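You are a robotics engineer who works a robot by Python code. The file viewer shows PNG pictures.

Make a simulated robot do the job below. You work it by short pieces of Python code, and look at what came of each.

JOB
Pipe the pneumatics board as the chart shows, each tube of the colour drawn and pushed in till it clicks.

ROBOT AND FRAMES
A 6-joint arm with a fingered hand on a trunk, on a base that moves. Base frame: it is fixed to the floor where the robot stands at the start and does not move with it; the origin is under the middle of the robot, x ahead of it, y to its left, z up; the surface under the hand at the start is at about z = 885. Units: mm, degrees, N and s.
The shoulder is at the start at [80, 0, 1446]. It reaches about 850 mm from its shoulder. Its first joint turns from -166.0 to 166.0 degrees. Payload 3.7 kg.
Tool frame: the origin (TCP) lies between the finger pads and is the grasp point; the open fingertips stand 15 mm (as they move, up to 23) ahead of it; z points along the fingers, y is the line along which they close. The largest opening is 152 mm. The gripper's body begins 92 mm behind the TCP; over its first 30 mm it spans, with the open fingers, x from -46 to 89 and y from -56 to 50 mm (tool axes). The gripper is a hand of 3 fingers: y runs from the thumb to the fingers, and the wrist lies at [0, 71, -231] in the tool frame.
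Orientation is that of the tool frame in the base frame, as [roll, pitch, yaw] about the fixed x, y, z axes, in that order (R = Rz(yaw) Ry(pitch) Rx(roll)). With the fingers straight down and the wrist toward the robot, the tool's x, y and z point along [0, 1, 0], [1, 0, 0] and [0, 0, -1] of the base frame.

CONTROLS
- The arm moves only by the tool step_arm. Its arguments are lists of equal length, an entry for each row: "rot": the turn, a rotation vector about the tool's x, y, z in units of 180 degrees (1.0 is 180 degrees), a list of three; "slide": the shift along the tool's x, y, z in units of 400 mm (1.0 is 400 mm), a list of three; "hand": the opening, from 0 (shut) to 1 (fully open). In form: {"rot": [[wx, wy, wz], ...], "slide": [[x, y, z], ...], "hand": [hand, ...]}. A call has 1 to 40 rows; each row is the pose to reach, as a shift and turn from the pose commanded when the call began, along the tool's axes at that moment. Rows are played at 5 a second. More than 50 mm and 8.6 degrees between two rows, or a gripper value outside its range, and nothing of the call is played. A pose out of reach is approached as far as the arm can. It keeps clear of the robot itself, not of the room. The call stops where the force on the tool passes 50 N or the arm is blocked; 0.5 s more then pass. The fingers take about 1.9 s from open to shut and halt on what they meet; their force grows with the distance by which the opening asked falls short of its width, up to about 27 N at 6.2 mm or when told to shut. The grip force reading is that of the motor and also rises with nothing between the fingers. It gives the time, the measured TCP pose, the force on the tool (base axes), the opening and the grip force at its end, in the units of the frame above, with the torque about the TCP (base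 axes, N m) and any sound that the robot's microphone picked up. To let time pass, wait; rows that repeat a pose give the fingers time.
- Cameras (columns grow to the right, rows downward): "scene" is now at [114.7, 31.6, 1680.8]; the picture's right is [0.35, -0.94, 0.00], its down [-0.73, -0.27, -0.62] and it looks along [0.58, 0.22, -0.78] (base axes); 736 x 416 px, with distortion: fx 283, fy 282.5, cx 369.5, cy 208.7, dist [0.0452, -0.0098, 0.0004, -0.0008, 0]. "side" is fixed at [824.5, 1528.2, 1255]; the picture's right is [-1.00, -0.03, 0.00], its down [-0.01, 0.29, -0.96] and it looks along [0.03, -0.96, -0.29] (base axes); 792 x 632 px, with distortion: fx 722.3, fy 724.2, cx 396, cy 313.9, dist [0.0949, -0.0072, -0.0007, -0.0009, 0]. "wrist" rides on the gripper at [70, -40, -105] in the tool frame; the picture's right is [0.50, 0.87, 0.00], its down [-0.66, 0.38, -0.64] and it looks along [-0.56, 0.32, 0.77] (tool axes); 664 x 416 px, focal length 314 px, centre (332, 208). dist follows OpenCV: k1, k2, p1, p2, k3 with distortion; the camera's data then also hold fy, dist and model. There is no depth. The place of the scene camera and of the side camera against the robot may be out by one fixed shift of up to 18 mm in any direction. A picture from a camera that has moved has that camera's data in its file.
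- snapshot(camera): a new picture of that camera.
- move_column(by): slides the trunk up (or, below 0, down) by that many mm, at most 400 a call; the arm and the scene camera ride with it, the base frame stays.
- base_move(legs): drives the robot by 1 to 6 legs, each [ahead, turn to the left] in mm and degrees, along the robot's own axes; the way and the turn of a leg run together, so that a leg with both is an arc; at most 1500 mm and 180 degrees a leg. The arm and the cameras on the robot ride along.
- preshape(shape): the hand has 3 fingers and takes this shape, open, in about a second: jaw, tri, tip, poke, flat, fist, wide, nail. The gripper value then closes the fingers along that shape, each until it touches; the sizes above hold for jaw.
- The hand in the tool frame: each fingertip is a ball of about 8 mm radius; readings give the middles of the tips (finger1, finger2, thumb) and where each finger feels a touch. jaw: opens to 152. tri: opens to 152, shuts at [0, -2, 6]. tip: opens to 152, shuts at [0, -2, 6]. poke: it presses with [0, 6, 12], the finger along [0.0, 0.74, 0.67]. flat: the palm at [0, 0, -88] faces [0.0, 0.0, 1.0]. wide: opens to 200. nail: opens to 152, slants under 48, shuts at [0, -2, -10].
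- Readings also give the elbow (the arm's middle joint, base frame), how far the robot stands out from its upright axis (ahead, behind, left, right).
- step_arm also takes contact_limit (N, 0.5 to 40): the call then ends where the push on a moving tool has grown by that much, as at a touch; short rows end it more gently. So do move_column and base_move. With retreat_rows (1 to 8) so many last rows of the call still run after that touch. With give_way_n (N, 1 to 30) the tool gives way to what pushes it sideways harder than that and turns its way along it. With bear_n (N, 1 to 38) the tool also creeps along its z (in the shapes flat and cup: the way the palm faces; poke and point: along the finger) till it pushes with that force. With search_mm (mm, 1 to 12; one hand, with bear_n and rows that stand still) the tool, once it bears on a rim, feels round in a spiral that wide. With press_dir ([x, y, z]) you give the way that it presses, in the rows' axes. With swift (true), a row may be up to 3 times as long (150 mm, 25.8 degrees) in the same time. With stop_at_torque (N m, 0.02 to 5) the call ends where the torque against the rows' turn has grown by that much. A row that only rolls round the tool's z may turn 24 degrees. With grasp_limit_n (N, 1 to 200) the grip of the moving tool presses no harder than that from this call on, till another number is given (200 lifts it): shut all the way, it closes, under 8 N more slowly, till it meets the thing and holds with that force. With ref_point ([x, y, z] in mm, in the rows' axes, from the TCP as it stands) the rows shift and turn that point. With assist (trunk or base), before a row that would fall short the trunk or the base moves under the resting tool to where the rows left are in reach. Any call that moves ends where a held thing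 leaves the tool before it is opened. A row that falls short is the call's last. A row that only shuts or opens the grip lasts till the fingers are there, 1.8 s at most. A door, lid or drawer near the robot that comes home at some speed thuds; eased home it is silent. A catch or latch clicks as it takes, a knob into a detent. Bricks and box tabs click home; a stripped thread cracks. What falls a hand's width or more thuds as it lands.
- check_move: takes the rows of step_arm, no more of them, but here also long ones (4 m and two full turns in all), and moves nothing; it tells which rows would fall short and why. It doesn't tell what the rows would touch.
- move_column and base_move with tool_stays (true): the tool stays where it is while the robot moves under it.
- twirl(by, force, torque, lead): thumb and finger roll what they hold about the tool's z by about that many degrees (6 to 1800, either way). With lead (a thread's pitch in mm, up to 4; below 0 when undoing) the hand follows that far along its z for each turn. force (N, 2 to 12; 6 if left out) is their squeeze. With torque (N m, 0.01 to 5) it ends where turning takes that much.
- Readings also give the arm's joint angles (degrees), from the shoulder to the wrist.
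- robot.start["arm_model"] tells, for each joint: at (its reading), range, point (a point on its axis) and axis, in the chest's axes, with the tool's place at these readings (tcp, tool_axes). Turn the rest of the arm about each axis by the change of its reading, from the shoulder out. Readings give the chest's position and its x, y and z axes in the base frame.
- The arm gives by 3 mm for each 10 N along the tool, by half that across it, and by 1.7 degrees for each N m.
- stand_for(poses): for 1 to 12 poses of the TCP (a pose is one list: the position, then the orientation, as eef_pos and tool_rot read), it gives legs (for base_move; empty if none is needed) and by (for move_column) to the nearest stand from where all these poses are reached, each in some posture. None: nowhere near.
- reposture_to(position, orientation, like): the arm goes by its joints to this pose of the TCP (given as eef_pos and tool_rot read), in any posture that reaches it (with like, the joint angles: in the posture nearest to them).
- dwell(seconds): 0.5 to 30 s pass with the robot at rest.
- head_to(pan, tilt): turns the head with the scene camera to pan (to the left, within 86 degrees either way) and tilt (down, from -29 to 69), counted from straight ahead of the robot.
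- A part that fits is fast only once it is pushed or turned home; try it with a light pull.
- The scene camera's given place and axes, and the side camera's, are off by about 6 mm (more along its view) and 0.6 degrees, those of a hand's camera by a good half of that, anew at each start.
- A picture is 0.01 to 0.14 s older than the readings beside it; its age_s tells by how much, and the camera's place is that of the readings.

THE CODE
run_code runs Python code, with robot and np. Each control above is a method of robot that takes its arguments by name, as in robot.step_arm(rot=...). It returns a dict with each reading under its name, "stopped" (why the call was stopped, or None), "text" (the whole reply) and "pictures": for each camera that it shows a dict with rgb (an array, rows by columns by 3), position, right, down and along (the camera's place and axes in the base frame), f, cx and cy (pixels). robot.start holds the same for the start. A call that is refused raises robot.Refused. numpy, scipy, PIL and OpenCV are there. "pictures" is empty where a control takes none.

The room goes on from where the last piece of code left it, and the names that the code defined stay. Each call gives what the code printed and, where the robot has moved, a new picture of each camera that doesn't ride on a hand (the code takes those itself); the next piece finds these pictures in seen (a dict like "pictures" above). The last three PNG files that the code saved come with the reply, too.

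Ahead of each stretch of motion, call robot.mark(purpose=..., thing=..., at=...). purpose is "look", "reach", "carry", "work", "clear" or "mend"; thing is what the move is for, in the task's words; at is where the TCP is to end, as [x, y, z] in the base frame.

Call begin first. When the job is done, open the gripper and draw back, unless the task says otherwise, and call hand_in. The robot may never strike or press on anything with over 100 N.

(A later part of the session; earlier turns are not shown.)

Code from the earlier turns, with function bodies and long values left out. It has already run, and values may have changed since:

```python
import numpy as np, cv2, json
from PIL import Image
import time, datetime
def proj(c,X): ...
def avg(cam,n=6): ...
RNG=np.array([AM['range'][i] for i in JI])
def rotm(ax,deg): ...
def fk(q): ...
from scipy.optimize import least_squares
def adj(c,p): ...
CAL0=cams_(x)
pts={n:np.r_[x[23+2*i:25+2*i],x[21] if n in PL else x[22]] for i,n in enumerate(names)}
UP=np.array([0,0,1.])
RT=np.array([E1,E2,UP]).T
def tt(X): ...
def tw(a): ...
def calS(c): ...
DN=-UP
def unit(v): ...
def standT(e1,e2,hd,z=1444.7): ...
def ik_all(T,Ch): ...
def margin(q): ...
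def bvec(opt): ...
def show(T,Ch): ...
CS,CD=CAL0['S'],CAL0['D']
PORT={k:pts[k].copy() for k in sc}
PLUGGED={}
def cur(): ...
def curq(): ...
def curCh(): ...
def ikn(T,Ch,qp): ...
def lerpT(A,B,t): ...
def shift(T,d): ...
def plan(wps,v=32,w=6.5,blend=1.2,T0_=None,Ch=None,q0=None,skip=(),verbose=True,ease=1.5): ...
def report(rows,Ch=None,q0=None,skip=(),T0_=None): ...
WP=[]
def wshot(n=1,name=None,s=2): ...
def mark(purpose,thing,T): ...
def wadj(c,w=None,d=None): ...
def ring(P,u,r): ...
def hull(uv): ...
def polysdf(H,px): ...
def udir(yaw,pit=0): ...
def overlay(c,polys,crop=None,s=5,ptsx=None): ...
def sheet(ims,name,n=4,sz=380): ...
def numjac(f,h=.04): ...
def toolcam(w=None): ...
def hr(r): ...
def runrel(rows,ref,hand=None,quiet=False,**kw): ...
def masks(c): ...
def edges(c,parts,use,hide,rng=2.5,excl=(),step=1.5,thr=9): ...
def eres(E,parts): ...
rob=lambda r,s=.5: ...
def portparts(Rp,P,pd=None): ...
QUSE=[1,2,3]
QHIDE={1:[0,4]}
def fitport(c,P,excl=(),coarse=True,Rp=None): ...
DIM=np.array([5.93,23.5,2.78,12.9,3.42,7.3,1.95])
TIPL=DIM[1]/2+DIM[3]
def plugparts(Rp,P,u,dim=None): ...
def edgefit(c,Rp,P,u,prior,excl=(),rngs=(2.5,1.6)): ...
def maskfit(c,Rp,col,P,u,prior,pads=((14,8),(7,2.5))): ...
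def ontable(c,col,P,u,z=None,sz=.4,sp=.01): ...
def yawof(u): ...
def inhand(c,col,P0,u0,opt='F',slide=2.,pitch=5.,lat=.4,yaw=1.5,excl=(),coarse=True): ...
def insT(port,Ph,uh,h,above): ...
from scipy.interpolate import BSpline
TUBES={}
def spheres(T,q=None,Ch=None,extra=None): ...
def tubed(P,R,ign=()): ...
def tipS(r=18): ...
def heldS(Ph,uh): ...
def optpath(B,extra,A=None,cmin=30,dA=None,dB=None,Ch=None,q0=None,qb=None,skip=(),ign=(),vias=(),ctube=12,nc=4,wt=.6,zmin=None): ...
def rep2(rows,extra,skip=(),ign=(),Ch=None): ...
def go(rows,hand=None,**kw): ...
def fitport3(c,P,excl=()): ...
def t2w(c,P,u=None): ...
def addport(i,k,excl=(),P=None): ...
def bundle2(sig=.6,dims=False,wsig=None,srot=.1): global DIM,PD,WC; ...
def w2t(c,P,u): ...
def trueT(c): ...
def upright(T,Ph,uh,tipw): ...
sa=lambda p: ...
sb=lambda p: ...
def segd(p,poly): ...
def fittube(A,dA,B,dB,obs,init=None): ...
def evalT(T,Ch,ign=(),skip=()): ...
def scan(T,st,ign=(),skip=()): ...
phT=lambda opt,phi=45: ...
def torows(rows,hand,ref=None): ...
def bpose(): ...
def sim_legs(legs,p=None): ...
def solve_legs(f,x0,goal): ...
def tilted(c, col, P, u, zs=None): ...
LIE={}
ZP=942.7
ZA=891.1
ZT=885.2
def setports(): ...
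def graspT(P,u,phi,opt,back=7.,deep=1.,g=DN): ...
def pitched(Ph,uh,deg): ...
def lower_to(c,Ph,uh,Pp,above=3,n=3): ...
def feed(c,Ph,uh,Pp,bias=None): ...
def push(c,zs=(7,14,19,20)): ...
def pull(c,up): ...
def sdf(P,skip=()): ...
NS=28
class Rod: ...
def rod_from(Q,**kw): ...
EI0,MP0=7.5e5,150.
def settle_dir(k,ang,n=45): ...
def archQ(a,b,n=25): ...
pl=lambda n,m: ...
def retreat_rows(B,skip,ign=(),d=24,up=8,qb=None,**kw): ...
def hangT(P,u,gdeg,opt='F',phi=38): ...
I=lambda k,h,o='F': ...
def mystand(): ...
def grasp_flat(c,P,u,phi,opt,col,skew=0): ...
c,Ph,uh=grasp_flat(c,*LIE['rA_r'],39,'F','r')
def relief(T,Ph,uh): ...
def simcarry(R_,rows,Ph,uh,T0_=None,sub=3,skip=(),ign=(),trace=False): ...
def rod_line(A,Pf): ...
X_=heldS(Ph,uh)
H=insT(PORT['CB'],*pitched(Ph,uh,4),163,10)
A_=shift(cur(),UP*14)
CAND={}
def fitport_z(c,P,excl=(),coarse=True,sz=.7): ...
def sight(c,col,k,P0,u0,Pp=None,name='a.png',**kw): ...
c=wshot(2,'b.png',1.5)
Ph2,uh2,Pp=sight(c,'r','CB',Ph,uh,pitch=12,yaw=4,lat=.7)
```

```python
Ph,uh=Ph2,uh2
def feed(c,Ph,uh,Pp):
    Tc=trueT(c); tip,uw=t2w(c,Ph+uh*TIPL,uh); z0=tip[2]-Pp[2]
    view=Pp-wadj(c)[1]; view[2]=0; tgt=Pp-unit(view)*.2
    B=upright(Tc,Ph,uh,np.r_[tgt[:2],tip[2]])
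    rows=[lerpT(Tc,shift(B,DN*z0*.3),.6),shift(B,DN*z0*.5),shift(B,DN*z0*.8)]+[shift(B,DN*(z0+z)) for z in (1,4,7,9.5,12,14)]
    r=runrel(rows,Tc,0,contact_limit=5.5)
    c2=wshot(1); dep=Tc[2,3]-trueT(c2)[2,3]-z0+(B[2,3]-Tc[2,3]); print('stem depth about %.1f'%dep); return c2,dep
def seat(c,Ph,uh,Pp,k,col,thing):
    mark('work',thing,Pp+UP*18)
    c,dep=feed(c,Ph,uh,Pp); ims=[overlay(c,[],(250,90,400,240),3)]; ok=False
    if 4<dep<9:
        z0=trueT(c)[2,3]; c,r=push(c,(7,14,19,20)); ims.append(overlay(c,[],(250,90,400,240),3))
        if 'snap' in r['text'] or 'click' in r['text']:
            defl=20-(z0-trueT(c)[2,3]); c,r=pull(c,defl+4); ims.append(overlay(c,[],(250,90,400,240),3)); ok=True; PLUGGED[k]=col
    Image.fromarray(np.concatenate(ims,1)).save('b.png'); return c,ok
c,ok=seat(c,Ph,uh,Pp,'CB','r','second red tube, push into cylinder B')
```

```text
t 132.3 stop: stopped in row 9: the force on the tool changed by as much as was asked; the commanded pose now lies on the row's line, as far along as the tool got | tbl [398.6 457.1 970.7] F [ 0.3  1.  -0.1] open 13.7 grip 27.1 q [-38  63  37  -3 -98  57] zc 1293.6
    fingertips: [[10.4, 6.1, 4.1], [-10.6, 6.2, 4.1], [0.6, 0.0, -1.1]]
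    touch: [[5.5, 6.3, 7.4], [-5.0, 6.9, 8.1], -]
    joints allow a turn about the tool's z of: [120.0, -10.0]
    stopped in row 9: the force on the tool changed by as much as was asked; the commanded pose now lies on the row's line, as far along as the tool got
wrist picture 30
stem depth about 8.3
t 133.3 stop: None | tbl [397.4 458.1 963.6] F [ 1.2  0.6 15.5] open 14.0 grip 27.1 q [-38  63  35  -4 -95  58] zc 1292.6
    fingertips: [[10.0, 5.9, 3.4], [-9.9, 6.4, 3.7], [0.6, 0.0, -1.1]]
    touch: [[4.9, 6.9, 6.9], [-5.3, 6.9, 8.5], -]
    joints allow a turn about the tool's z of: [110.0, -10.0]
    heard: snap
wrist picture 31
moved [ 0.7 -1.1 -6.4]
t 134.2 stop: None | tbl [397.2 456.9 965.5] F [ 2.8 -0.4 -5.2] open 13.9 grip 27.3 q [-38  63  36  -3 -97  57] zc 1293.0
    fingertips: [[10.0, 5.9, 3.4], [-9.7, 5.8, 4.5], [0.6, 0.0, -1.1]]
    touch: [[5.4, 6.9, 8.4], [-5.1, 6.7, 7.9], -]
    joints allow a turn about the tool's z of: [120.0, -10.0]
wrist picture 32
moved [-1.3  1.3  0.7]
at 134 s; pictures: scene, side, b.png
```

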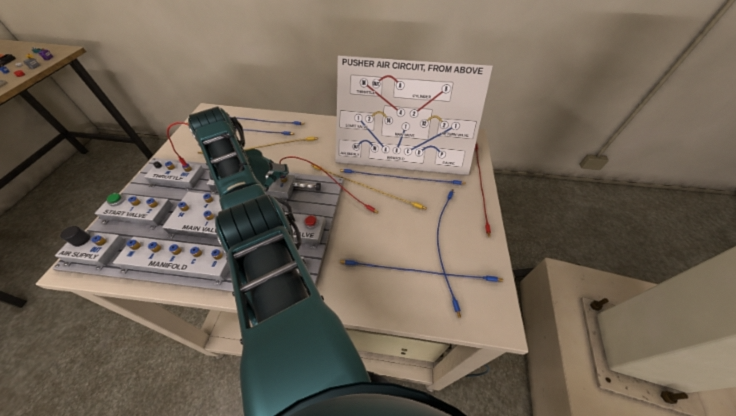

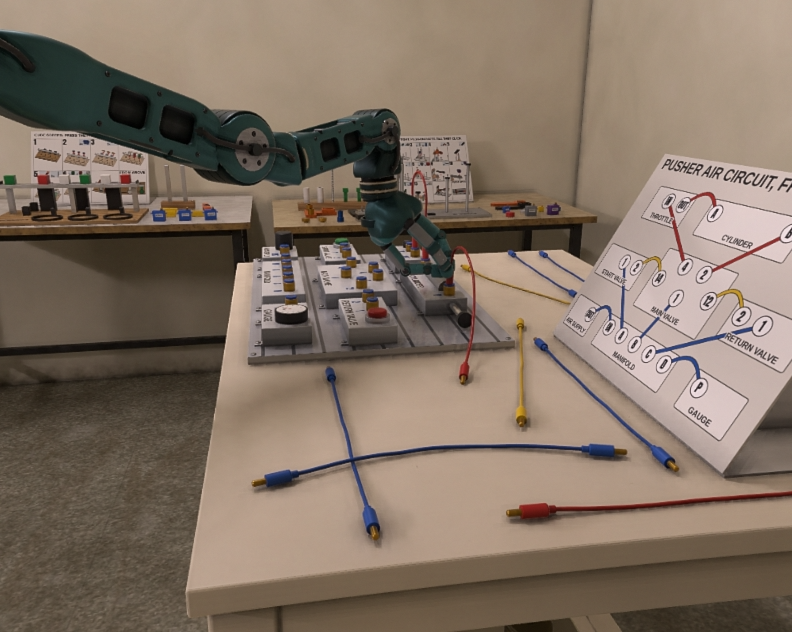

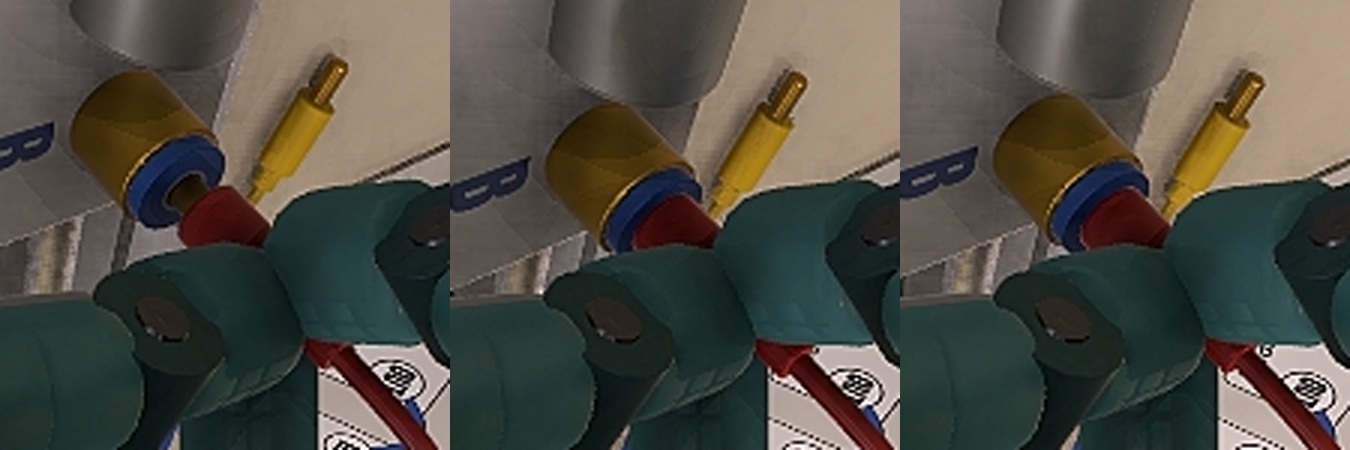

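```python
def gparts(cam,P,u):
    rs,Ls,rt,Lt,rr,Lr,rb=DIM; h=Ls/2; f=lambda L:hull(proj(cam,np.concatenate([ring(P+u*s,u,r) for s,r in L])))
    return [f([(-h,rs),(h,rs)]),f([(h,rt),(h+Lt,rt)]),f([(-h,rr),(-h-Lr,rr)]),f([(-h-Lr,rb),(-h-Lr-14,rb)])]
def lowpt(P,u):
    cp=np.sqrt(max(1-u[2]**2,0)); return min((P+u*(DIM[1]/2-.3))[2]-DIM[0]*cp,(P+u*(TIPL-.6))[2]-(DIM[2]-.3)*cp,(P-u*DIM[1]/2)[2]-DIM[0]*cp)
def fixedfit(cams,col,P,u,zs=None,name='a.png',sp=12,su=.15):
    P0=P.copy();u0=u.copy()
    for pad,soft in ((12,9),(7,4),(4,2.2)):
        OB=[]
        for cam in cams:
            m=masks(cam); pa=gparts(cam,P,u); A=np.concatenate(pa[:3]); H_,W_=m['r'].shape
            x0,y0=np.maximum(np.floor(A.min(0)-pad),0).astype(int); x1,y1=np.minimum(np.ceil(A.max(0)+pad),[W_-1,H_-1]).astype(int)
            X,Y=np.meshgrid(np.arange(x0,x1+1),np.arange(y0,y1+1)); px=np.c_[X.ravel(),Y.ravel()]; k=(np.min([polysdf(H,px) for H in pa[:3]],0)<pad)&~m['occ'][px[:,1],px[:,0]]; px=px[k]
            OB.append((cam,px.astype(float),m[col][px[:,1],px[:,0]],m['y'][px[:,1],px[:,0]]))
        a1=unit(np.cross(u,[.2,.5,.3])); a2=np.cross(u,a1); g=lambda a:(P+a[:3],unit(u+a1*a[3]*.05+a2*a[4]*.05))
        def f(a):
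            Pp,uu=g(a); out=[(Pp-P0)/sp,(uu-u0)/su]
            if zs is not None: out.append([(lowpt(Pp,uu)-zs)/.7])
            for cam,px,mc,my in OB:
                d=[polysdf(H,px) for H in gparts(cam,Pp,uu)]; s=lambda v:np.clip(.5-v/soft,0,1)
                out.append((s(np.min(d,0))-my)*2 if col=='y' else np.r_[(s(np.minimum(d[0],d[2]))*1+.6*s(d[3])).clip(0,1)-mc,(s(d[1])*(d[0]>0)-my)*.6]*2)
            return np.concatenate(out)
        o=least_squares(f,np.zeros(5),jac=numjac(f,.1),max_nfev=20); P,u=g(o.x)
    print('plug at',tt(P),'yaw %.1f pitch %.1f'%(yawof(u),-np.degrees(np.arcsin(u[2]))))
    ims=[]
    for cam in cams:
        m=proj(cam,[P])[0].astype(int); ims.append(overlay(cam,gparts(cam,P,u),(m[0]-28,m[1]-28,m[0]+28,m[1]+28),8))
    sheet(ims,name,len(ims),448); return P,u
def fixedcams():
    s=calS(avg('scene',2)); d=dict(CD,rgb=avg('side',2)['rgb']); d.pop('m2',None); s.pop('m2',None); return [s,d]
R_=simcarry(rod_line(relief(trueT(WP[28]),Ph,uh)[0],np.r_[pts['rA_l'][:2],ZA]),CAND['a']+[shift(H,DN*23)],Ph,uh,T0_=trueT(WP[28]),skip=('CB',))
cams=fixedcams(); Pf,uf=fixedfit(cams,'r',*R_.plug(),zs=ZT)
TUBES['r2']=fittube(PORT['CB']+UP*31,UP,Pf-uf*19,-uf,[],init=R_.X[[5,9,14,19,23]]) if False else R_.X[:NS+1]+np.linspace(0,1,NS+1)[:,None]*(Pf-R_.plug()[0])
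for phi in (36,39,42):
    for sk in (0,8): G=graspT(Pf,udir(yawof(uf)+sk,13),phi,'T'); print(phi,sk,evalT(G,curCh()),show(G,curCh()))
print([(h,show(I('M2',h,'T'),curCh()),evalT(I('M2',h,'T'),curCh(),('r2',),('M2',))) for h in (-135,-150,-165,180)])
```

```text
plug at [427.5 702.5 890.2] yaw 69.3 pitch 4.8
36 0 (-2, 22, 2) [([-23, 59, 29, -36, -75, -174], -2)]
36 8 (-3, 24, -1) [([-24, 51, 46, -33, -78, 175], -3)]
39 0 (-5, 25, 7) [([-22, 55, 39, -33, -78, -177], -5)]
39 8 (-1, 27, 6) [([-23, 49, 51, -30, -79, 173], -1)]
42 0 (-6, 28, 13) [([-21, 52, 46, -31, -79, -178], -6)]
42 8 (0, 29, 12) [([-22, 47, 56, -28, -80, 172], 0)]
[(-135, [([-49, 30, 88, -44, -61, -101], 54), ([-49, 30, 88, 136, 61, 79], -6)], (54, 9, 118)), (-150, [([-55, 34, 79, -59, -73, -85], 42)], (42, 18, 121)), (-165, [([-58, 42, 64, -68, -86, -70], 29)], (29, 21, 113)), (180, [([-60, 57, 33, -70, -96, -49], 13)], (13, 21, 106))]
at 134 s; pictures: a.png
```

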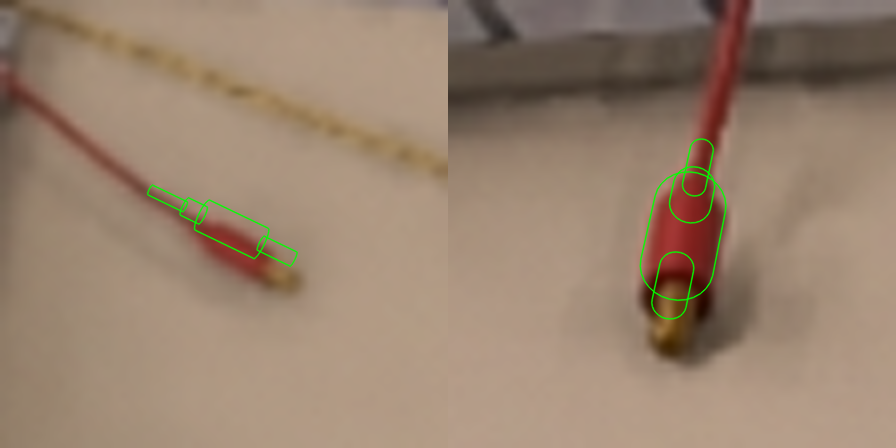

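```python
def capobs(cam,ks,rad):
    im=cam['rgb'].astype(float); R,G,B=im[...,0],im[...,1],im[...,2]; w=np.maximum(G-B-14,0)*(R>G); out={}
    for k in ks:
        c0=proj(cam,[PORT[k]-UP*11])[0]; c1=c0.copy()
        for it in range(4):
            x,y=np.round(c1).astype(int)
            if not(rad<x<im.shape[1]-rad-1 and rad<y<im.shape[0]-rad-1): c1=None;break
            X,Y=np.meshgrid(np.arange(x-rad,x+rad+1),np.arange(y-rad,y+rad+1)); ww=w[Y,X]*(np.hypot(X-c1[0],Y-c1[1])<=rad)
            if ww.sum()<40: c1=None;break
            c1=np.array([(ww*X).sum(),(ww*Y).sum()])/ww.sum()
        if c1 is not None: out[k]=c1
    return out
def brasscent(cam,k):
    f=lambda L:hull(proj(cam,np.concatenate([ring(PORT[k]-UP*s,UP,r) for s,r in L]))); b=f([(3,9.4),(18,9.4)]); cp=f([(0,8.5),(3,8.5)])
    lo=b.min(0);hi=b.max(0); X,Y=np.meshgrid(np.linspace(lo[0],hi[0],24),np.linspace(lo[1],hi[1],24)); px=np.c_[X.ravel(),Y.ravel()]; k_=(polysdf(b,px)<0)&(polysdf(cp,px)>0); return px[k_].mean(0)
def recal(cam,ks,rad):
    for it in range(2):
        ob=capobs(cam,ks,rad); off={k:brasscent(cam,k)-proj(cam,[PORT[k]-UP*11])[0] for k in ob}; kk=list(ob)
        f=lambda a:np.r_[((proj(adj(cam,a),[PORT[k]-UP*11 for k in kk])+[off[k] for k in kk])-[ob[k] for k in kk]).ravel()/.3,a[:3]/6,a[3:]/.25]
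        o=least_squares(f,np.zeros(6),loss='cauchy',f_scale=2); cam=adj(cam,o.x); print('recal',len(kk),np.round(o.x,2).tolist(),'res %.2f'%np.median(np.abs(o.fun[:-6])*.3))
    return cam
s=recal(cams[0],['SUP','IN','A','B','C','S1','S2','M14','M4','M1','TI','CA','TO'],5)
d=recal(cams[1],['M1','M12','M2','M4','M14','D','R1'],6); CD=dict(d)
cams=[s,d]; Pf,uf=fixedfit(cams,'r',tw([432,710,893]),udir(75,13),zs=ZT,su=.12)
im=cv2.resize(s['rgb'][140:300,70:400],None,fx=4,fy=4,interpolation=cv2.INTER_CUBIC)
for p in proj(s,[PORT[k] for k in PORT]+[pts[n] for n in ('yL_l','yL_r','bC_r','bA_r')]): cv2.drawMarker(im,tuple(np.round((p-[70,140]+.5)*4).astype(int).tolist()),(0,255,0),cv2.MARKER_CROSS,7,1)
Image.fromarray(im).save('b.png')
```

```text
recal 12 [-8.46, 5.32, 3.96, 0.12, 0.02, -0.06] res 0.09
recal 12 [-0.72, 0.17, 1.16, 0.05, -0.04, 0.04] res 0.08
recal 7 [-4.04, 3.59, 0.79, -0.05, -0.14, 0.13] res 0.18
recal 7 [-1.59, 1.73, -0.88, -0.06, -0.08, 0.05] res 0.14
plug at [428.2 713.4 894.2] yaw 68.6 pitch 13.0
at 134 s; pictures: a.png, b.png
```

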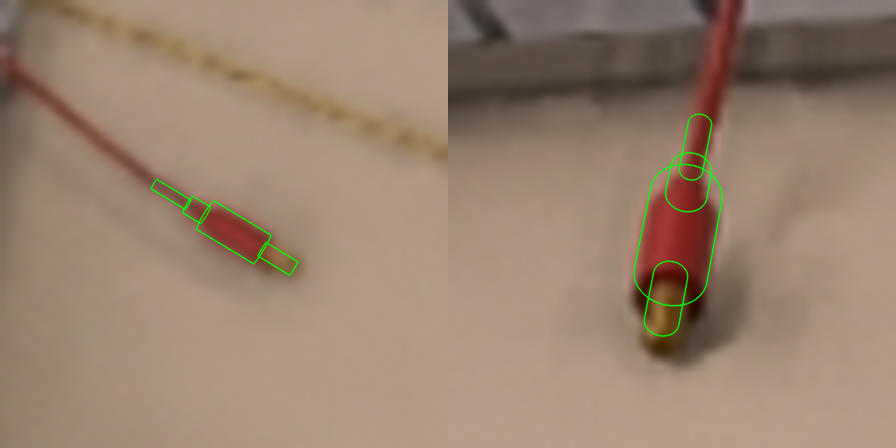

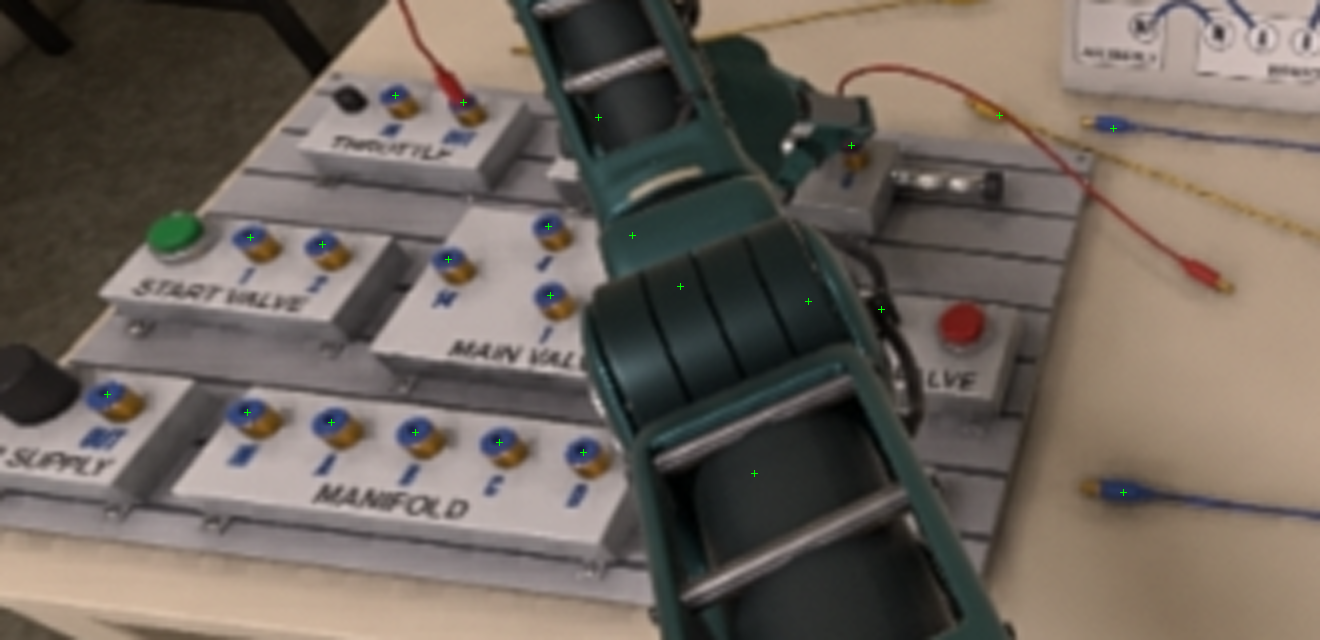

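```python
CD=CAL0['D']
TUBES['r2']=R_.X[:NS+1]+np.linspace(0,1,NS+1)[:,None]*(Pf-R_.plug()[0])
st=mystand()
for z in (1293,1250):
  for phi in (38,41):
    for sk in (0,-5,-10): G=graspT(Pf,udir(yawof(uf)+sk,13),phi,'T'); Ch=standT(*st,z); print(z,phi,sk,evalT(G,Ch),show(G,Ch),show(shift(G,UP*25),Ch))
```

```text
1293 38 0 (-5, 30, 10) [([-22, 55, 40, -34, -79, -177], -5)] [([-22, 55, 45, -33, -84, 180], -8)]
1293 38 -5 (2, 30, 11) [([-21, 60, 28, -36, -76, -170], 2)] [([-21, 59, 36, -35, -82, -174], -2)]
1293 38 -10 (-99, 30, 9) [] [([-21, 66, 20, -37, -78, -165], 0)]
1293 41 0 (-7, 32, 15) [([-21, 52, 46, -31, -80, -179], -7)] [([-21, 52, 51, -31, -85, 178], -6)]
1293 41 -5 (-1, 32, 13) [([-20, 56, 39, -33, -79, -173], -1)] [([-20, 56, 44, -32, -84, -176], -4)]
1293 41 -10 (7, 32, 10) [([-20, 61, 27, -35, -77, -165], 7)] [([-20, 60, 36, -34, -83, -169], 3)]
1250 38 0 (-6, 30, 10) [([-22, 55, 48, -33, -86, 178], -6)] [([-22, 56, 52, -33, -90, 175], -3)]
1250 38 -5 (-4, 30, 11) [([-21, 59, 40, -35, -85, -176], -4)] [([-21, 59, 45, -34, -89, -179], -7)]
1250 38 -10 (3, 30, 9) [([-21, 64, 29, -36, -83, -169], 3)] [([-21, 63, 35, -36, -88, -172], 0)]
1250 41 0 (-5, 32, 15) [([-21, 53, 54, -31, -87, 177], -5)] [([-21, 54, 57, -31, -91, 175], -3)]
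1250 41 -5 (-6, 32, 13) [([-20, 56, 47, -32, -87, -178], -6)] [([-20, 57, 51, -32, -91, -180], -8)]
1250 41 -10 (0, 32, 10) [([-20, 60, 40, -34, -86, -172], 0)] [([-20, 60, 44, -34, -90, -174], -2)]
at 134 s; pictures: none, as the robot has not moved
```

```python
def graspV(P,u,phi,opt,skew=0,roll=0,deep=1.,g=DN):
    g=unit(g-u*(g@u)); K=P-u*7; uu=rotm(-g,skew)@u; g=rotm(uu,roll)@g
    return graspT(K+uu*7,uu,phi,opt,deep=deep,g=g)
res_=[]
for phi in (38,40,42):
    for sk in (0,-4,-8,-12,-16):
        for ro in (-12,-6,0,6,12):
            G=graspV(Pf,udir(68.6,13),phi,'T',sk,ro); S=[q for q in ik_all(G,curCh()) if q[4]<0]; S2=[q for q in ik_all(shift(G,UP*20),curCh()) if q[4]<0]
            if S and S2 and S[0][5]<0 and S2[0][5]<0: res_.append((round(min(margin(S[0]),margin(S2[0])),1),phi,sk,ro,np.round(S[0]).astype(int).tolist(),evalT(G,curCh())))
for a in sorted(res_,reverse=True)[:14]: print(a)
```

```text
(np.float64(10.4), 40, -12, 12, [-23, 58, 30, -44, -78, -157], (10, 24, 9))
(np.float64(9.3), 42, -12, 12, [-22, 55, 38, -43, -80, -160], (12, 26, 9))
(np.float64(7.5), 38, -8, 12, [-23, 56, 34, -45, -78, -161], (11, 22, 5))
(np.float64(6.6), 42, -12, 6, [-20, 59, 32, -37, -79, -162], (10, 31, 9))
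(np.float64(5.9), 42, -16, 12, [-22, 61, 26, -43, -78, -153], (6, 26, 7))
(np.float64(5.9), 40, -8, 12, [-23, 53, 41, -44, -80, -163], (9, 24, 9))
(np.float64(4.8), 38, -8, 6, [-22, 60, 26, -40, -76, -163], (6, 27, 9))
(np.float64(4.6), 42, -8, 12, [-23, 51, 47, -42, -80, -165], (7, 25, 12))
(np.float64(3.0), 40, -8, 6, [-21, 57, 35, -38, -79, -166], (6, 28, 11))
(np.float64(2.5), 38, -4, 12, [-24, 51, 44, -45, -79, -166], (6, 21, 7))
(np.float64(1.7), 42, -8, 6, [-21, 54, 41, -37, -80, -168], (4, 30, 12))
(np.float64(1.3), 40, -4, 12, [-23, 49, 49, -43, -80, -168], (4, 23, 11))
(np.float64(1.1), 40, -8, 0, [-20, 63, 23, -34, -75, -167], (3, 30, 12))
(np.float64(0.3), 42, -4, 12, [-23, 47, 53, -41, -80, -169], (3, 24, 14))
at 134 s; pictures: none, as the robot has not moved
```

```python
G=graspV(Pf,udir(68.6,13),39.5,'T',-10,10); PRE=shift(G,UP*20)
rows=retreat_rows(PRE,('CB',),dB=DN,ctube=22,cmin=32,nc=5)
```

```text
rows 43 min margin 7@6 min clear 26@0 max dq 11 max step [26.5  7.1] end q [ -22   57   39  -42  -82 -164]
 path [[397, 457, 965], [428, 445, 1001], [474, 452, 1018], [433, 490, 1019], [364, 514, 982], [373, 521, 969], [411, 590, 968], [433, 701, 943]]
 clear [11, 14, 17, 31, 36, 42, 46, 39, 33, 31, 31, 31, 33, 35, 38, 39, 46, 44, 31, 27, 26, 35, 47, 43, 38, 33, 29, 26, 26, 26, 26, 25, 28, 29, 28, 25, 27, 38, 47, 51, 53, 48, 35, 23, 20]
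 tubes [6, 5, 6, 9, 12, 18, 24, 32, 42, 48, 54, 61, 67, 65, 64, 62, 53, 41, 29, 15, 2, -5, 5, 15, 16, 14, 15, 16, 16, 13, 7, 2, -6, -7, -3, -3, 2, 12, 18, 19, 19, 21, 23, 14, 12]
at 134 s; pictures: none, as the robot has not moved
```

```python
def optpath(B,extra,A=None,cmin=30,dA=None,dB=None,Ch=None,q0=None,qb=None,skip=(),ign=(),vias=(),ctube=12,nc=4,wt=.6,ns=23,soft_vias=(),nfev=14):
    A=cur() if A is None else A; Ch=curCh() if Ch is None else Ch; qa=ikn(A,Ch,curq() if q0 is None else q0); qb=ikn(B,Ch,qa if qb is None else qb); assert qb is not None,'unreachable'
    n=nc+2; kn=np.r_[[0]*3,np.linspace(0,1,n-2),[1]*3]; ts=np.linspace(0,1,ns); Bm=BSpline.design_matrix(ts,kn,3).toarray()
    gr=np.array([kn[i+1:i+4].mean() for i in range(n)]); C0=qa+(qb-qa)*gr[:,None]; k1=np.sqrt(ns/23); k2=(ns/23)**1.5
    Ea=np.linalg.inv(Ch@fk(qa))@A; Eb=np.linalg.inv(Ch@fk(qb))@B; Es=[lerpT(Ea,Eb,t) for t in ts]
    def cl(Ts,Q):
        PR=[spheres(T,q,Ch,extra) for T,q in zip(Ts,Q)]; P=np.concatenate([a for a,b in PR]); R=np.concatenate([b for a,b in PR])
        return (sdf(P,skip)-R).reshape(len(Ts),-1),(np.full(len(P),500.) if KD is None else KD.query(P)[0]-R-2).reshape(len(Ts),-1)
    from scipy.spatial import cKDTree
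    L=[v for k,v in TUBES.items() if k not in ign]; KD=cKDTree(np.concatenate(L)) if L else None
    (ca,cb),(ta,tb)=cl([A,B],[qa,qb]); ma=min(margin(qa),7); mb=min(margin(qb),7); t=ts[1:-1,None]; k=max(2,int(round(ns/11)))
    def f(a,vs,wc):
        C=C0.copy(); C[1:-1]+=a.reshape(nc,6); Q=Bm@C; Ts=[Ch@fk(q)@E for q,E in zip(Q,Es)]; P=np.array([T[:3,3] for T in Ts]); out=[np.diff(P,axis=0).ravel()*.25*k1,np.diff(P,2,axis=0).ravel()*.8*k2,np.diff(Q,axis=0).ravel()*.5*k1,np.diff(Q,2,axis=0).ravel()*2*k2]
        Qi=Q[1:-1]
        if wc:
            c_,t_=cl(Ts[1:-1],Qi); da=np.linalg.norm(P[1:-1]-P[0],axis=1)[:,None]*.5+t*40; db=np.linalg.norm(P[1:-1]-P[-1],axis=1)[:,None]*.5+(1-t)*40
            need=np.minimum(cmin,np.minimum(ca+da,cb+db)); needt=np.minimum(ctube,np.minimum(ta+da*.5,tb+db*.5))
            out+=[np.maximum(need-c_,0).ravel()*1.5,np.maximum(needt-t_,0).ravel()*wt]
        m=np.minimum(Qi-RNG[:,0],RNG[:,1]-Qi); m[:,2]=np.minimum(m[:,2],Qi[:,2]-20)
        out.append(np.maximum(np.minimum(7,np.minimum(ma+t*30,mb+(1-t)*30))-m,0).ravel()*8)
        if qa[4]*qb[4]>0: out.append(np.maximum(min(14,abs(qa[4]),abs(qb[4]))-Qi[:,4]*np.sign(qa[4]),0)*2)
        if dA is not None: v=P[k]-P[0]; out.append((v-unit(dA)*max(v@unit(dA),8))*1.5)
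        if dB is not None: v=P[-1]-P[-1-k]; out.append((v-unit(dB)*max(v@unit(dB),8))*1.5)
        for tv,p in vs: out.append((P[int(round(tv*(ns-1)))]-p)*1.)
        return np.concatenate(out)
    a=np.zeros(nc*6)
    if len(soft_vias)+len(vias): g=lambda a:f(a,list(vias)+list(soft_vias),False); a=least_squares(g,a,jac=numjac(g,.05),max_nfev=10).x
    g=lambda d:f(a+d,vias,True); o=least_squares(g,np.zeros(nc*6),jac=numjac(g,.05),max_nfev=nfev); C=C0.copy(); C[1:-1]+=(a+o.x).reshape(nc,6)
    t2=np.linspace(0,1,17)[1:]; Q=BSpline.design_matrix(t2,kn,3).toarray()@C
    return [(Ch@fk(q)@lerpT(Ea,Eb,t),'J') for q,t in zip(Q,t2)]
t0=time.time()
rows=retreat_rows(PRE,('CB',),dB=DN,ctube=22,cmin=32,nc=5,ns=35,wt=3,soft_vias=((.25,tw([450,470,1040])),(.5,tw([440,560,1070])),(.75,tw([450,670,1030])))); print(time.time()-t0)
```

```text
rows 35 min margin 7@5 min clear 26@0 max dq 9 max step [23.2  7.1] end q [ -22   57   39  -42  -82 -164]
 path [[397, 457, 965], [417, 445, 1000], [398, 427, 1026], [383, 442, 1044], [389, 506, 1053], [414, 603, 1039], [428, 686, 986], [427, 706, 929]]
 clear [11, 14, 17, 33, 40, 45, 48, 51, 55, 59, 63, 67, 72, 76, 81, 86, 90, 92, 96, 103, 111, 111, 110, 110, 105, 101, 99, 100, 101, 93, 81, 68, 56, 44, 31, 22, 20]
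 tubes [6, 5, 6, 10, 14, 16, 18, 23, 28, 30, 29, 29, 28, 28, 26, 24, 23, 22, 21, 23, 27, 33, 33, 35, 38, 44, 50, 55, 57, 56, 51, 47, 39, 29, 19, 13, 12]
8.513132810592651
at 134 s; pictures: none, as the robot has not moved
```

```python
mark('reach','second red tube, second plug',G)
r=go(rows,hr(20))
c=wshot(2,'b.png',1.5); Pf,uf=tilted(c,'r',Pf,uf)
Image.fromarray(overlay(c,plugparts(wadj(c),Pf,uf),(200,50,480,330),3)).save('a.png')
```

```text
t 143.3 stop: None | tbl [428.2 706.7 929.9] F [ 0.6 -0.4  0.3] open 24.7 grip 0.2 q [ -22   56   40  -42  -83 -165] zc 1293.3
    fingertips: [[17.5, 9.9, 6.0], [-17.9, 10.0, 6.1], [0.0, -20.1, 7.0]]
    joints allow a turn about the tool's z of: [20.0, 0.0]
wrist picture 33
plug at [430.  715.4 893.9] yaw 68.1 pitch 14.8 err 0.13 n 80 [0.2 0.1 0.5 0.8 0.9]
at 143 s; pictures: scene, side, b.png, a.png
```

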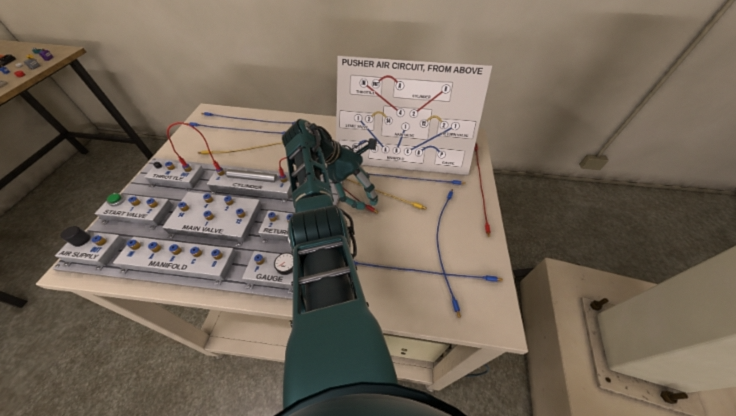

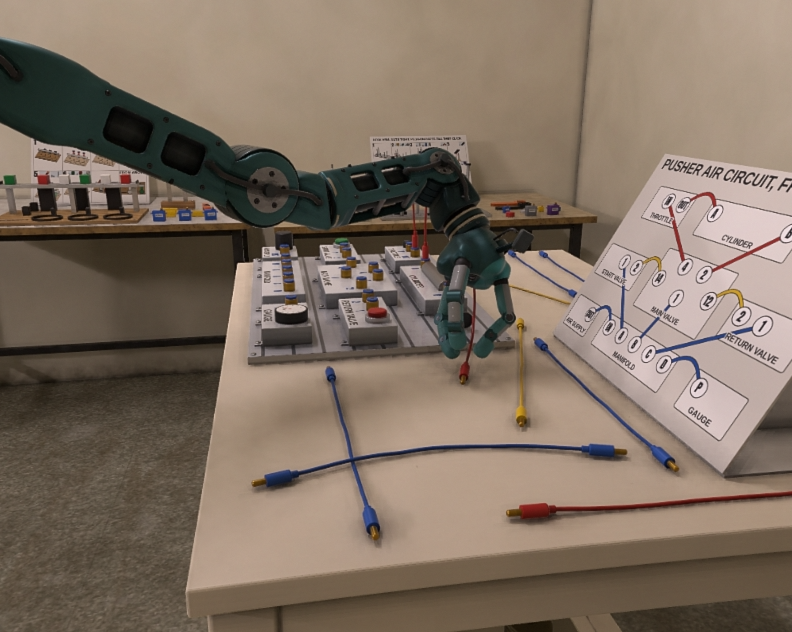

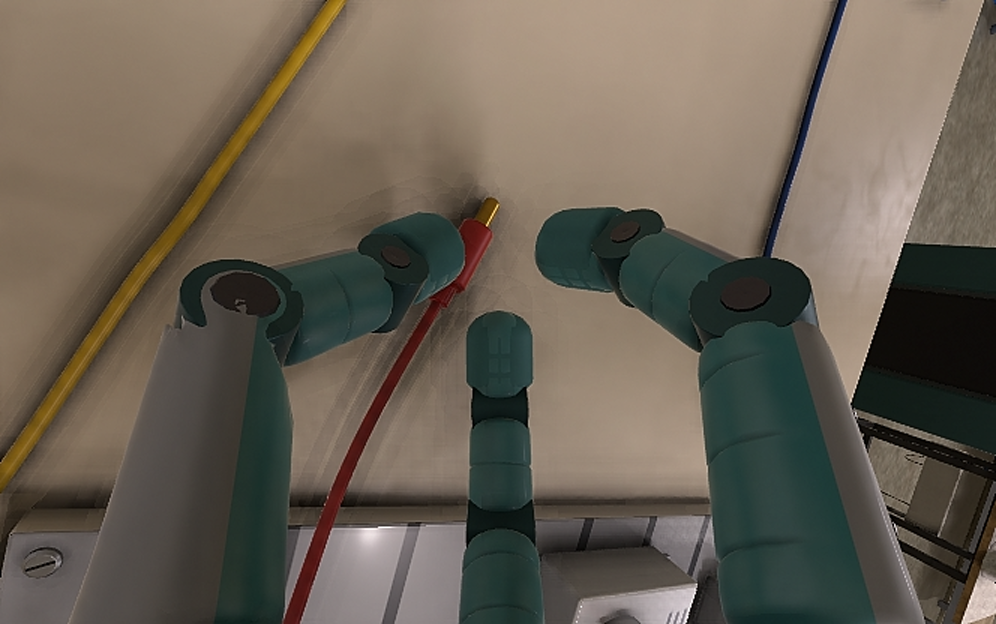

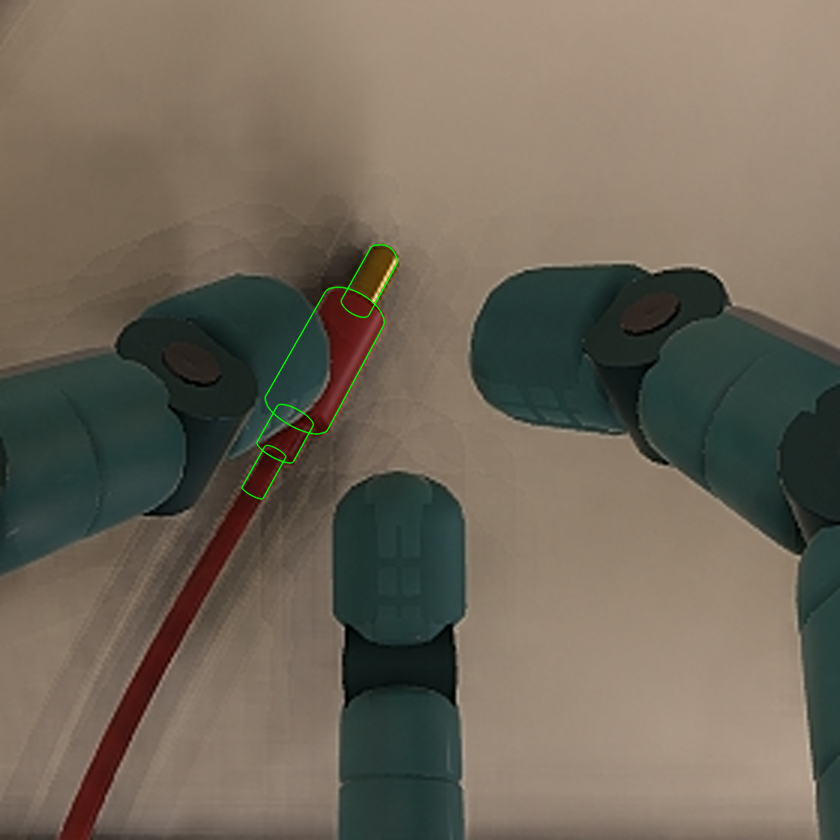

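```python
def grasp_free(c,P,u,G,col,skew=0):
    Tc=trueT(c); report([lerpT(Tc,G,.5),G])
    rows=[lerpT(Tc,G,t) for t in (.2,.55,.85,1,1,1,1)]
    r=runrel(rows,Tc,[hr(20)]*4+[hr(15),0,0])
    c2=wshot(2); P0,u0=w2t(c2,P,u); print('expected',P0,np.round(u0,3).tolist())
    Ph,uh=inhand(c2,col,P0,u0,pitch=8,yaw=4+abs(skew),lat=1.,slide=2)
    Image.fromarray(np.concatenate([overlay(c2,[],(255,110,405,260),5),overlay(c2,plugparts(toolcam(),Ph,uh),(255,110,405,260),5)],1)).save('a.png')
    return c2,Ph,uh
G=graspV(Pf,uf,39,'T',-9,9,deep=1.5)
c,Ph,uh=grasp_free(c,Pf,uf,G,'r',9)
def desc(Ph,uh,opt):
    b=bvec(opt); s=np.cross([0,0,1],b); K=b*8.2+[0,0,9.9]; print('skew %.1f phi %.1f lat %.1f back %.1f deep %.1f'%(np.degrees(np.arcsin(uh@s)),np.degrees(np.arctan2(-uh@b,uh[2])),(Ph-uh*7)@s,(Ph-K)@uh,-(Ph-K)@unit(b-uh*(uh@b))))
desc(Ph,uh,'T')
```

```text
rows 2 min margin 8@0 min clear 9@1 max dq 2 max step [12.1  0.9] end q [ -22   55   38  -40  -80 -163]
t 145.7 stop: None | tbl [429.6 710.8 906.1] F [-0.3  0.9  1.6] open 14.7 grip 24.2 q [ -22   55   38  -40  -80 -164] zc 1293.4
    mean force: [-0.19, 0.24, 0.98]
    fingertips: [[4.7, 2.6, 0.3], [-10.9, 5.9, 4.4], [0.6, -12.8, 5.6]]
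    touch: [[2.8, 0.2, 9.4], [-8.7, 1.2, 5.2], [-2.6, -9.3, 5.5]]
    joints allow a turn about the tool's z of: [10.0, 0.0]
wrist picture 34
expected [-2.4 -1.3 12.4] [0.597, 0.168, 0.785]
in hand P [-1.5 -2.2 13.5] u [0.584, 0.206, 0.785] phi 38.2 tip [12.9  2.9 32.9] err 0.19 n 49 [0.3 0.2 0.5 1.1 0.3]
skew 6.5 phi 37.8 lat 0.4 back 6.5 deep 2.3
at 146 s; pictures: scene, side, a.png
```

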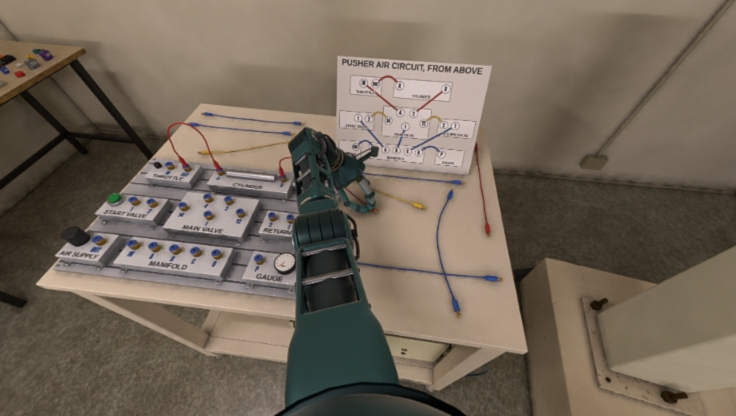

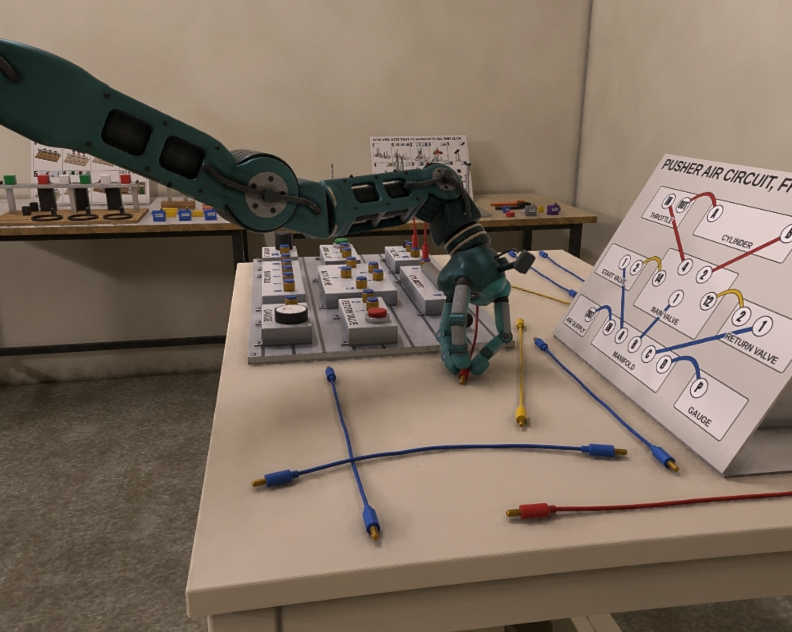

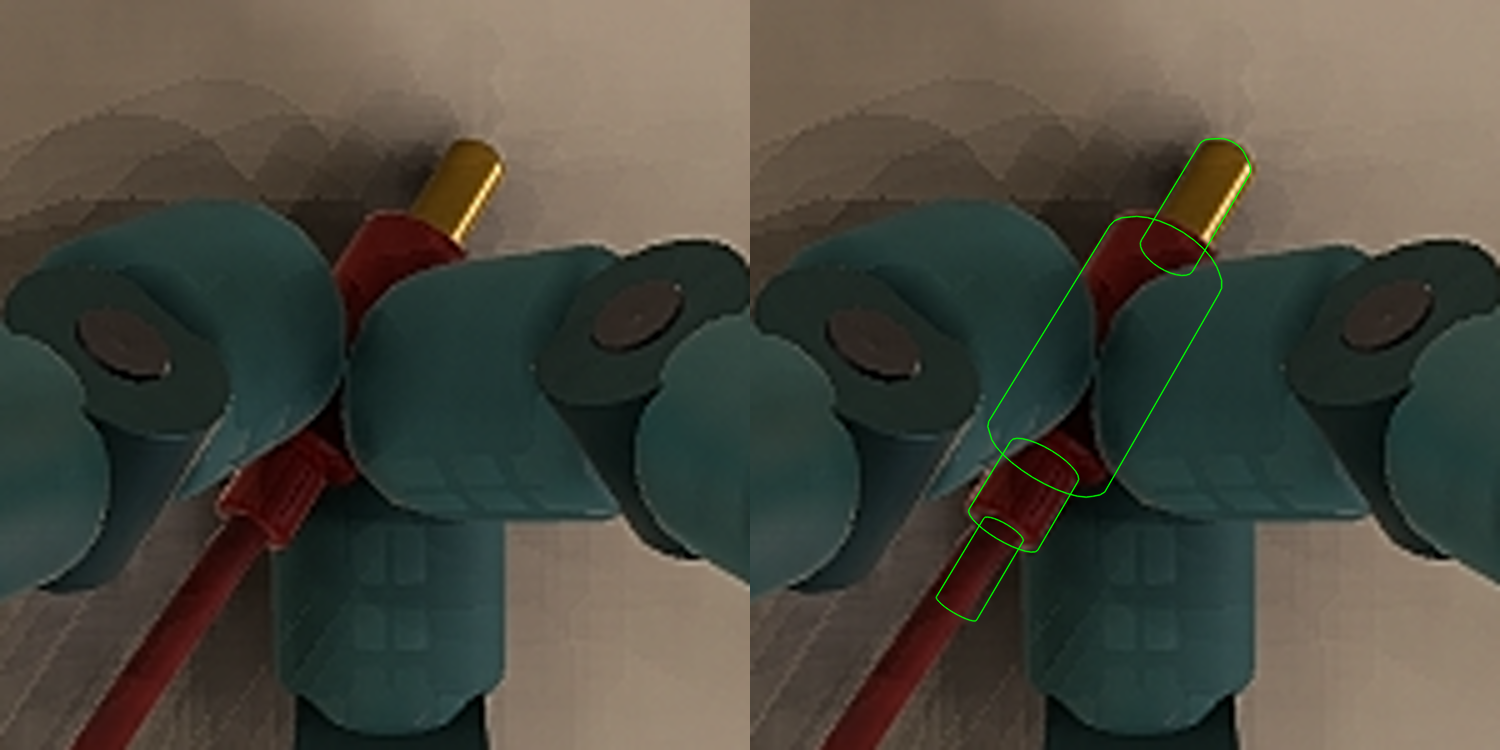

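```python
X_=heldS(Ph,uh); H=insT(PORT['M2'],*pitched(Ph,uh,2),-152,10); A_=shift(cur(),UP*16)
wps=optpath(H,X_,A=A_,dA=UP,dB=DN,skip=('M2',),ign=('r2',),cmin=27); rows=[shift(cur(),UP*2.5),shift(cur(),UP*7)]+plan([A_]+wps,T0_=shift(cur(),UP*7),skip=('M2',),blend=.8); rep2(rows,X_,('M2',),('r2',))
def simsecond(k,Q,rows,Ph,uh,ign=(),skip=()):
    R2=rod_from(Q,EI=EI0,mp=MP0); Tp=cur(); L=[v for n,v in TUBES.items() if n not in ign]; ob=np.concatenate(L) if L else None; info=[]
    for T in rows:
        for t in (1/3,2/3,1):
            Tt=lerpT(Tp,T,t); B,dB=relief(Tt,Ph,uh); R2.step(PORT[k]+UP*31,UP,B,dB,skip=(k,)+tuple(skip),obst=ob,hand=spheres(Tt),it=8)
        Tp=T; P_,Rr=spheres(T); info.append((round(np.linalg.norm(B-PORT[k]-UP*31)),round((np.linalg.norm(R2.X[:NS-3,None]-P_,axis=2)-Rr).min()),round(R2.X[:,2].max())))
    print(' span,gap,top',info); return R2
R2=simsecond('CB',TUBES['r2'],rows,Ph,uh,('r2',),('M2',))
```

```text
rows 17 min margin 7@0 min clear 20@0 max dq 7 max step [35.2  7.1] end q [-55  41  75 -57 -85 -80]
 path [[430, 711, 909], [430, 711, 917], [431, 697, 936], [439, 636, 950], [448, 574, 961], [459, 509, 972], [473, 444, 983], [487, 386, 992], [496, 352, 992], [496, 350, 986]]
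 clear [3, 7, 11, 22, 28, 34, 38, 36, 37, 39, 37, 36, 35, 28, 32, 34, 33, 29, 28]
 span,gap,top [(254, 14, 1011), (253, 15, 1012), (252, 15, 1014), (248, 18, 1018), (234, 18, 1025), (208, 21, 1036), (175, 28, 1046), (146, 26, 1055), (118, 21, 1067), (90, 10, 1087), (73, 2, 1096), (68, 20, 1091), (80, 22, 1086), (99, 26, 1092), (123, 29, 1096), (141, 31, 1097), (152, 31, 1095), (153, 31, 1093), (153, 31, 1093)]
at 146 s; pictures: none, as the robot has not moved
```

```python
mark('carry','second red tube, second plug to main valve 2',H)
r=go(rows,0); c=wshot(2,'b.png',1.5)
Ph2,uh2,Pp=sight(c,'r','M2',Ph,uh,pitch=12,yaw=6,lat=.8); desc(Ph2,uh2,'T')
```

```text
t 150.0 stop: None | tbl [494.  348.1 984.9] F [ 0.3  0.1 -1. ] open 13.1 grip 27.2 q [-55  42  74 -57 -85 -80] zc 1293.3
    fingertips: [[0.6, 0.8, -1.0], [-9.0, 4.5, 3.9], [0.0, -9.7, 3.3]]
    touch: [-, [-6.4, 1.1, 8.9], [-1.8, -8.3, 8.0]]
    joints allow a turn about the tool's z of: [70.0, -80.0]
wrist picture 35
in hand P [-1.2 -1.5 13.9] u [0.598, 0.181, 0.781] phi 38.7 tip [13.6  3.  33.1] err 0.41 n 39 [0.3 0.3 0.6 1.1 0.9]
port [485.7 346.1 942.7] map [486.6 346.3 942.7] err 0.15 n 137 | tip-port [-3.2 -2.2  8.3] tilt [-2.4  0.8]
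skew 8.2 phi 37.9 lat -0.3 back 7.2 deep 2.7
at 150 s; pictures: scene, side, b.png, a.png
```

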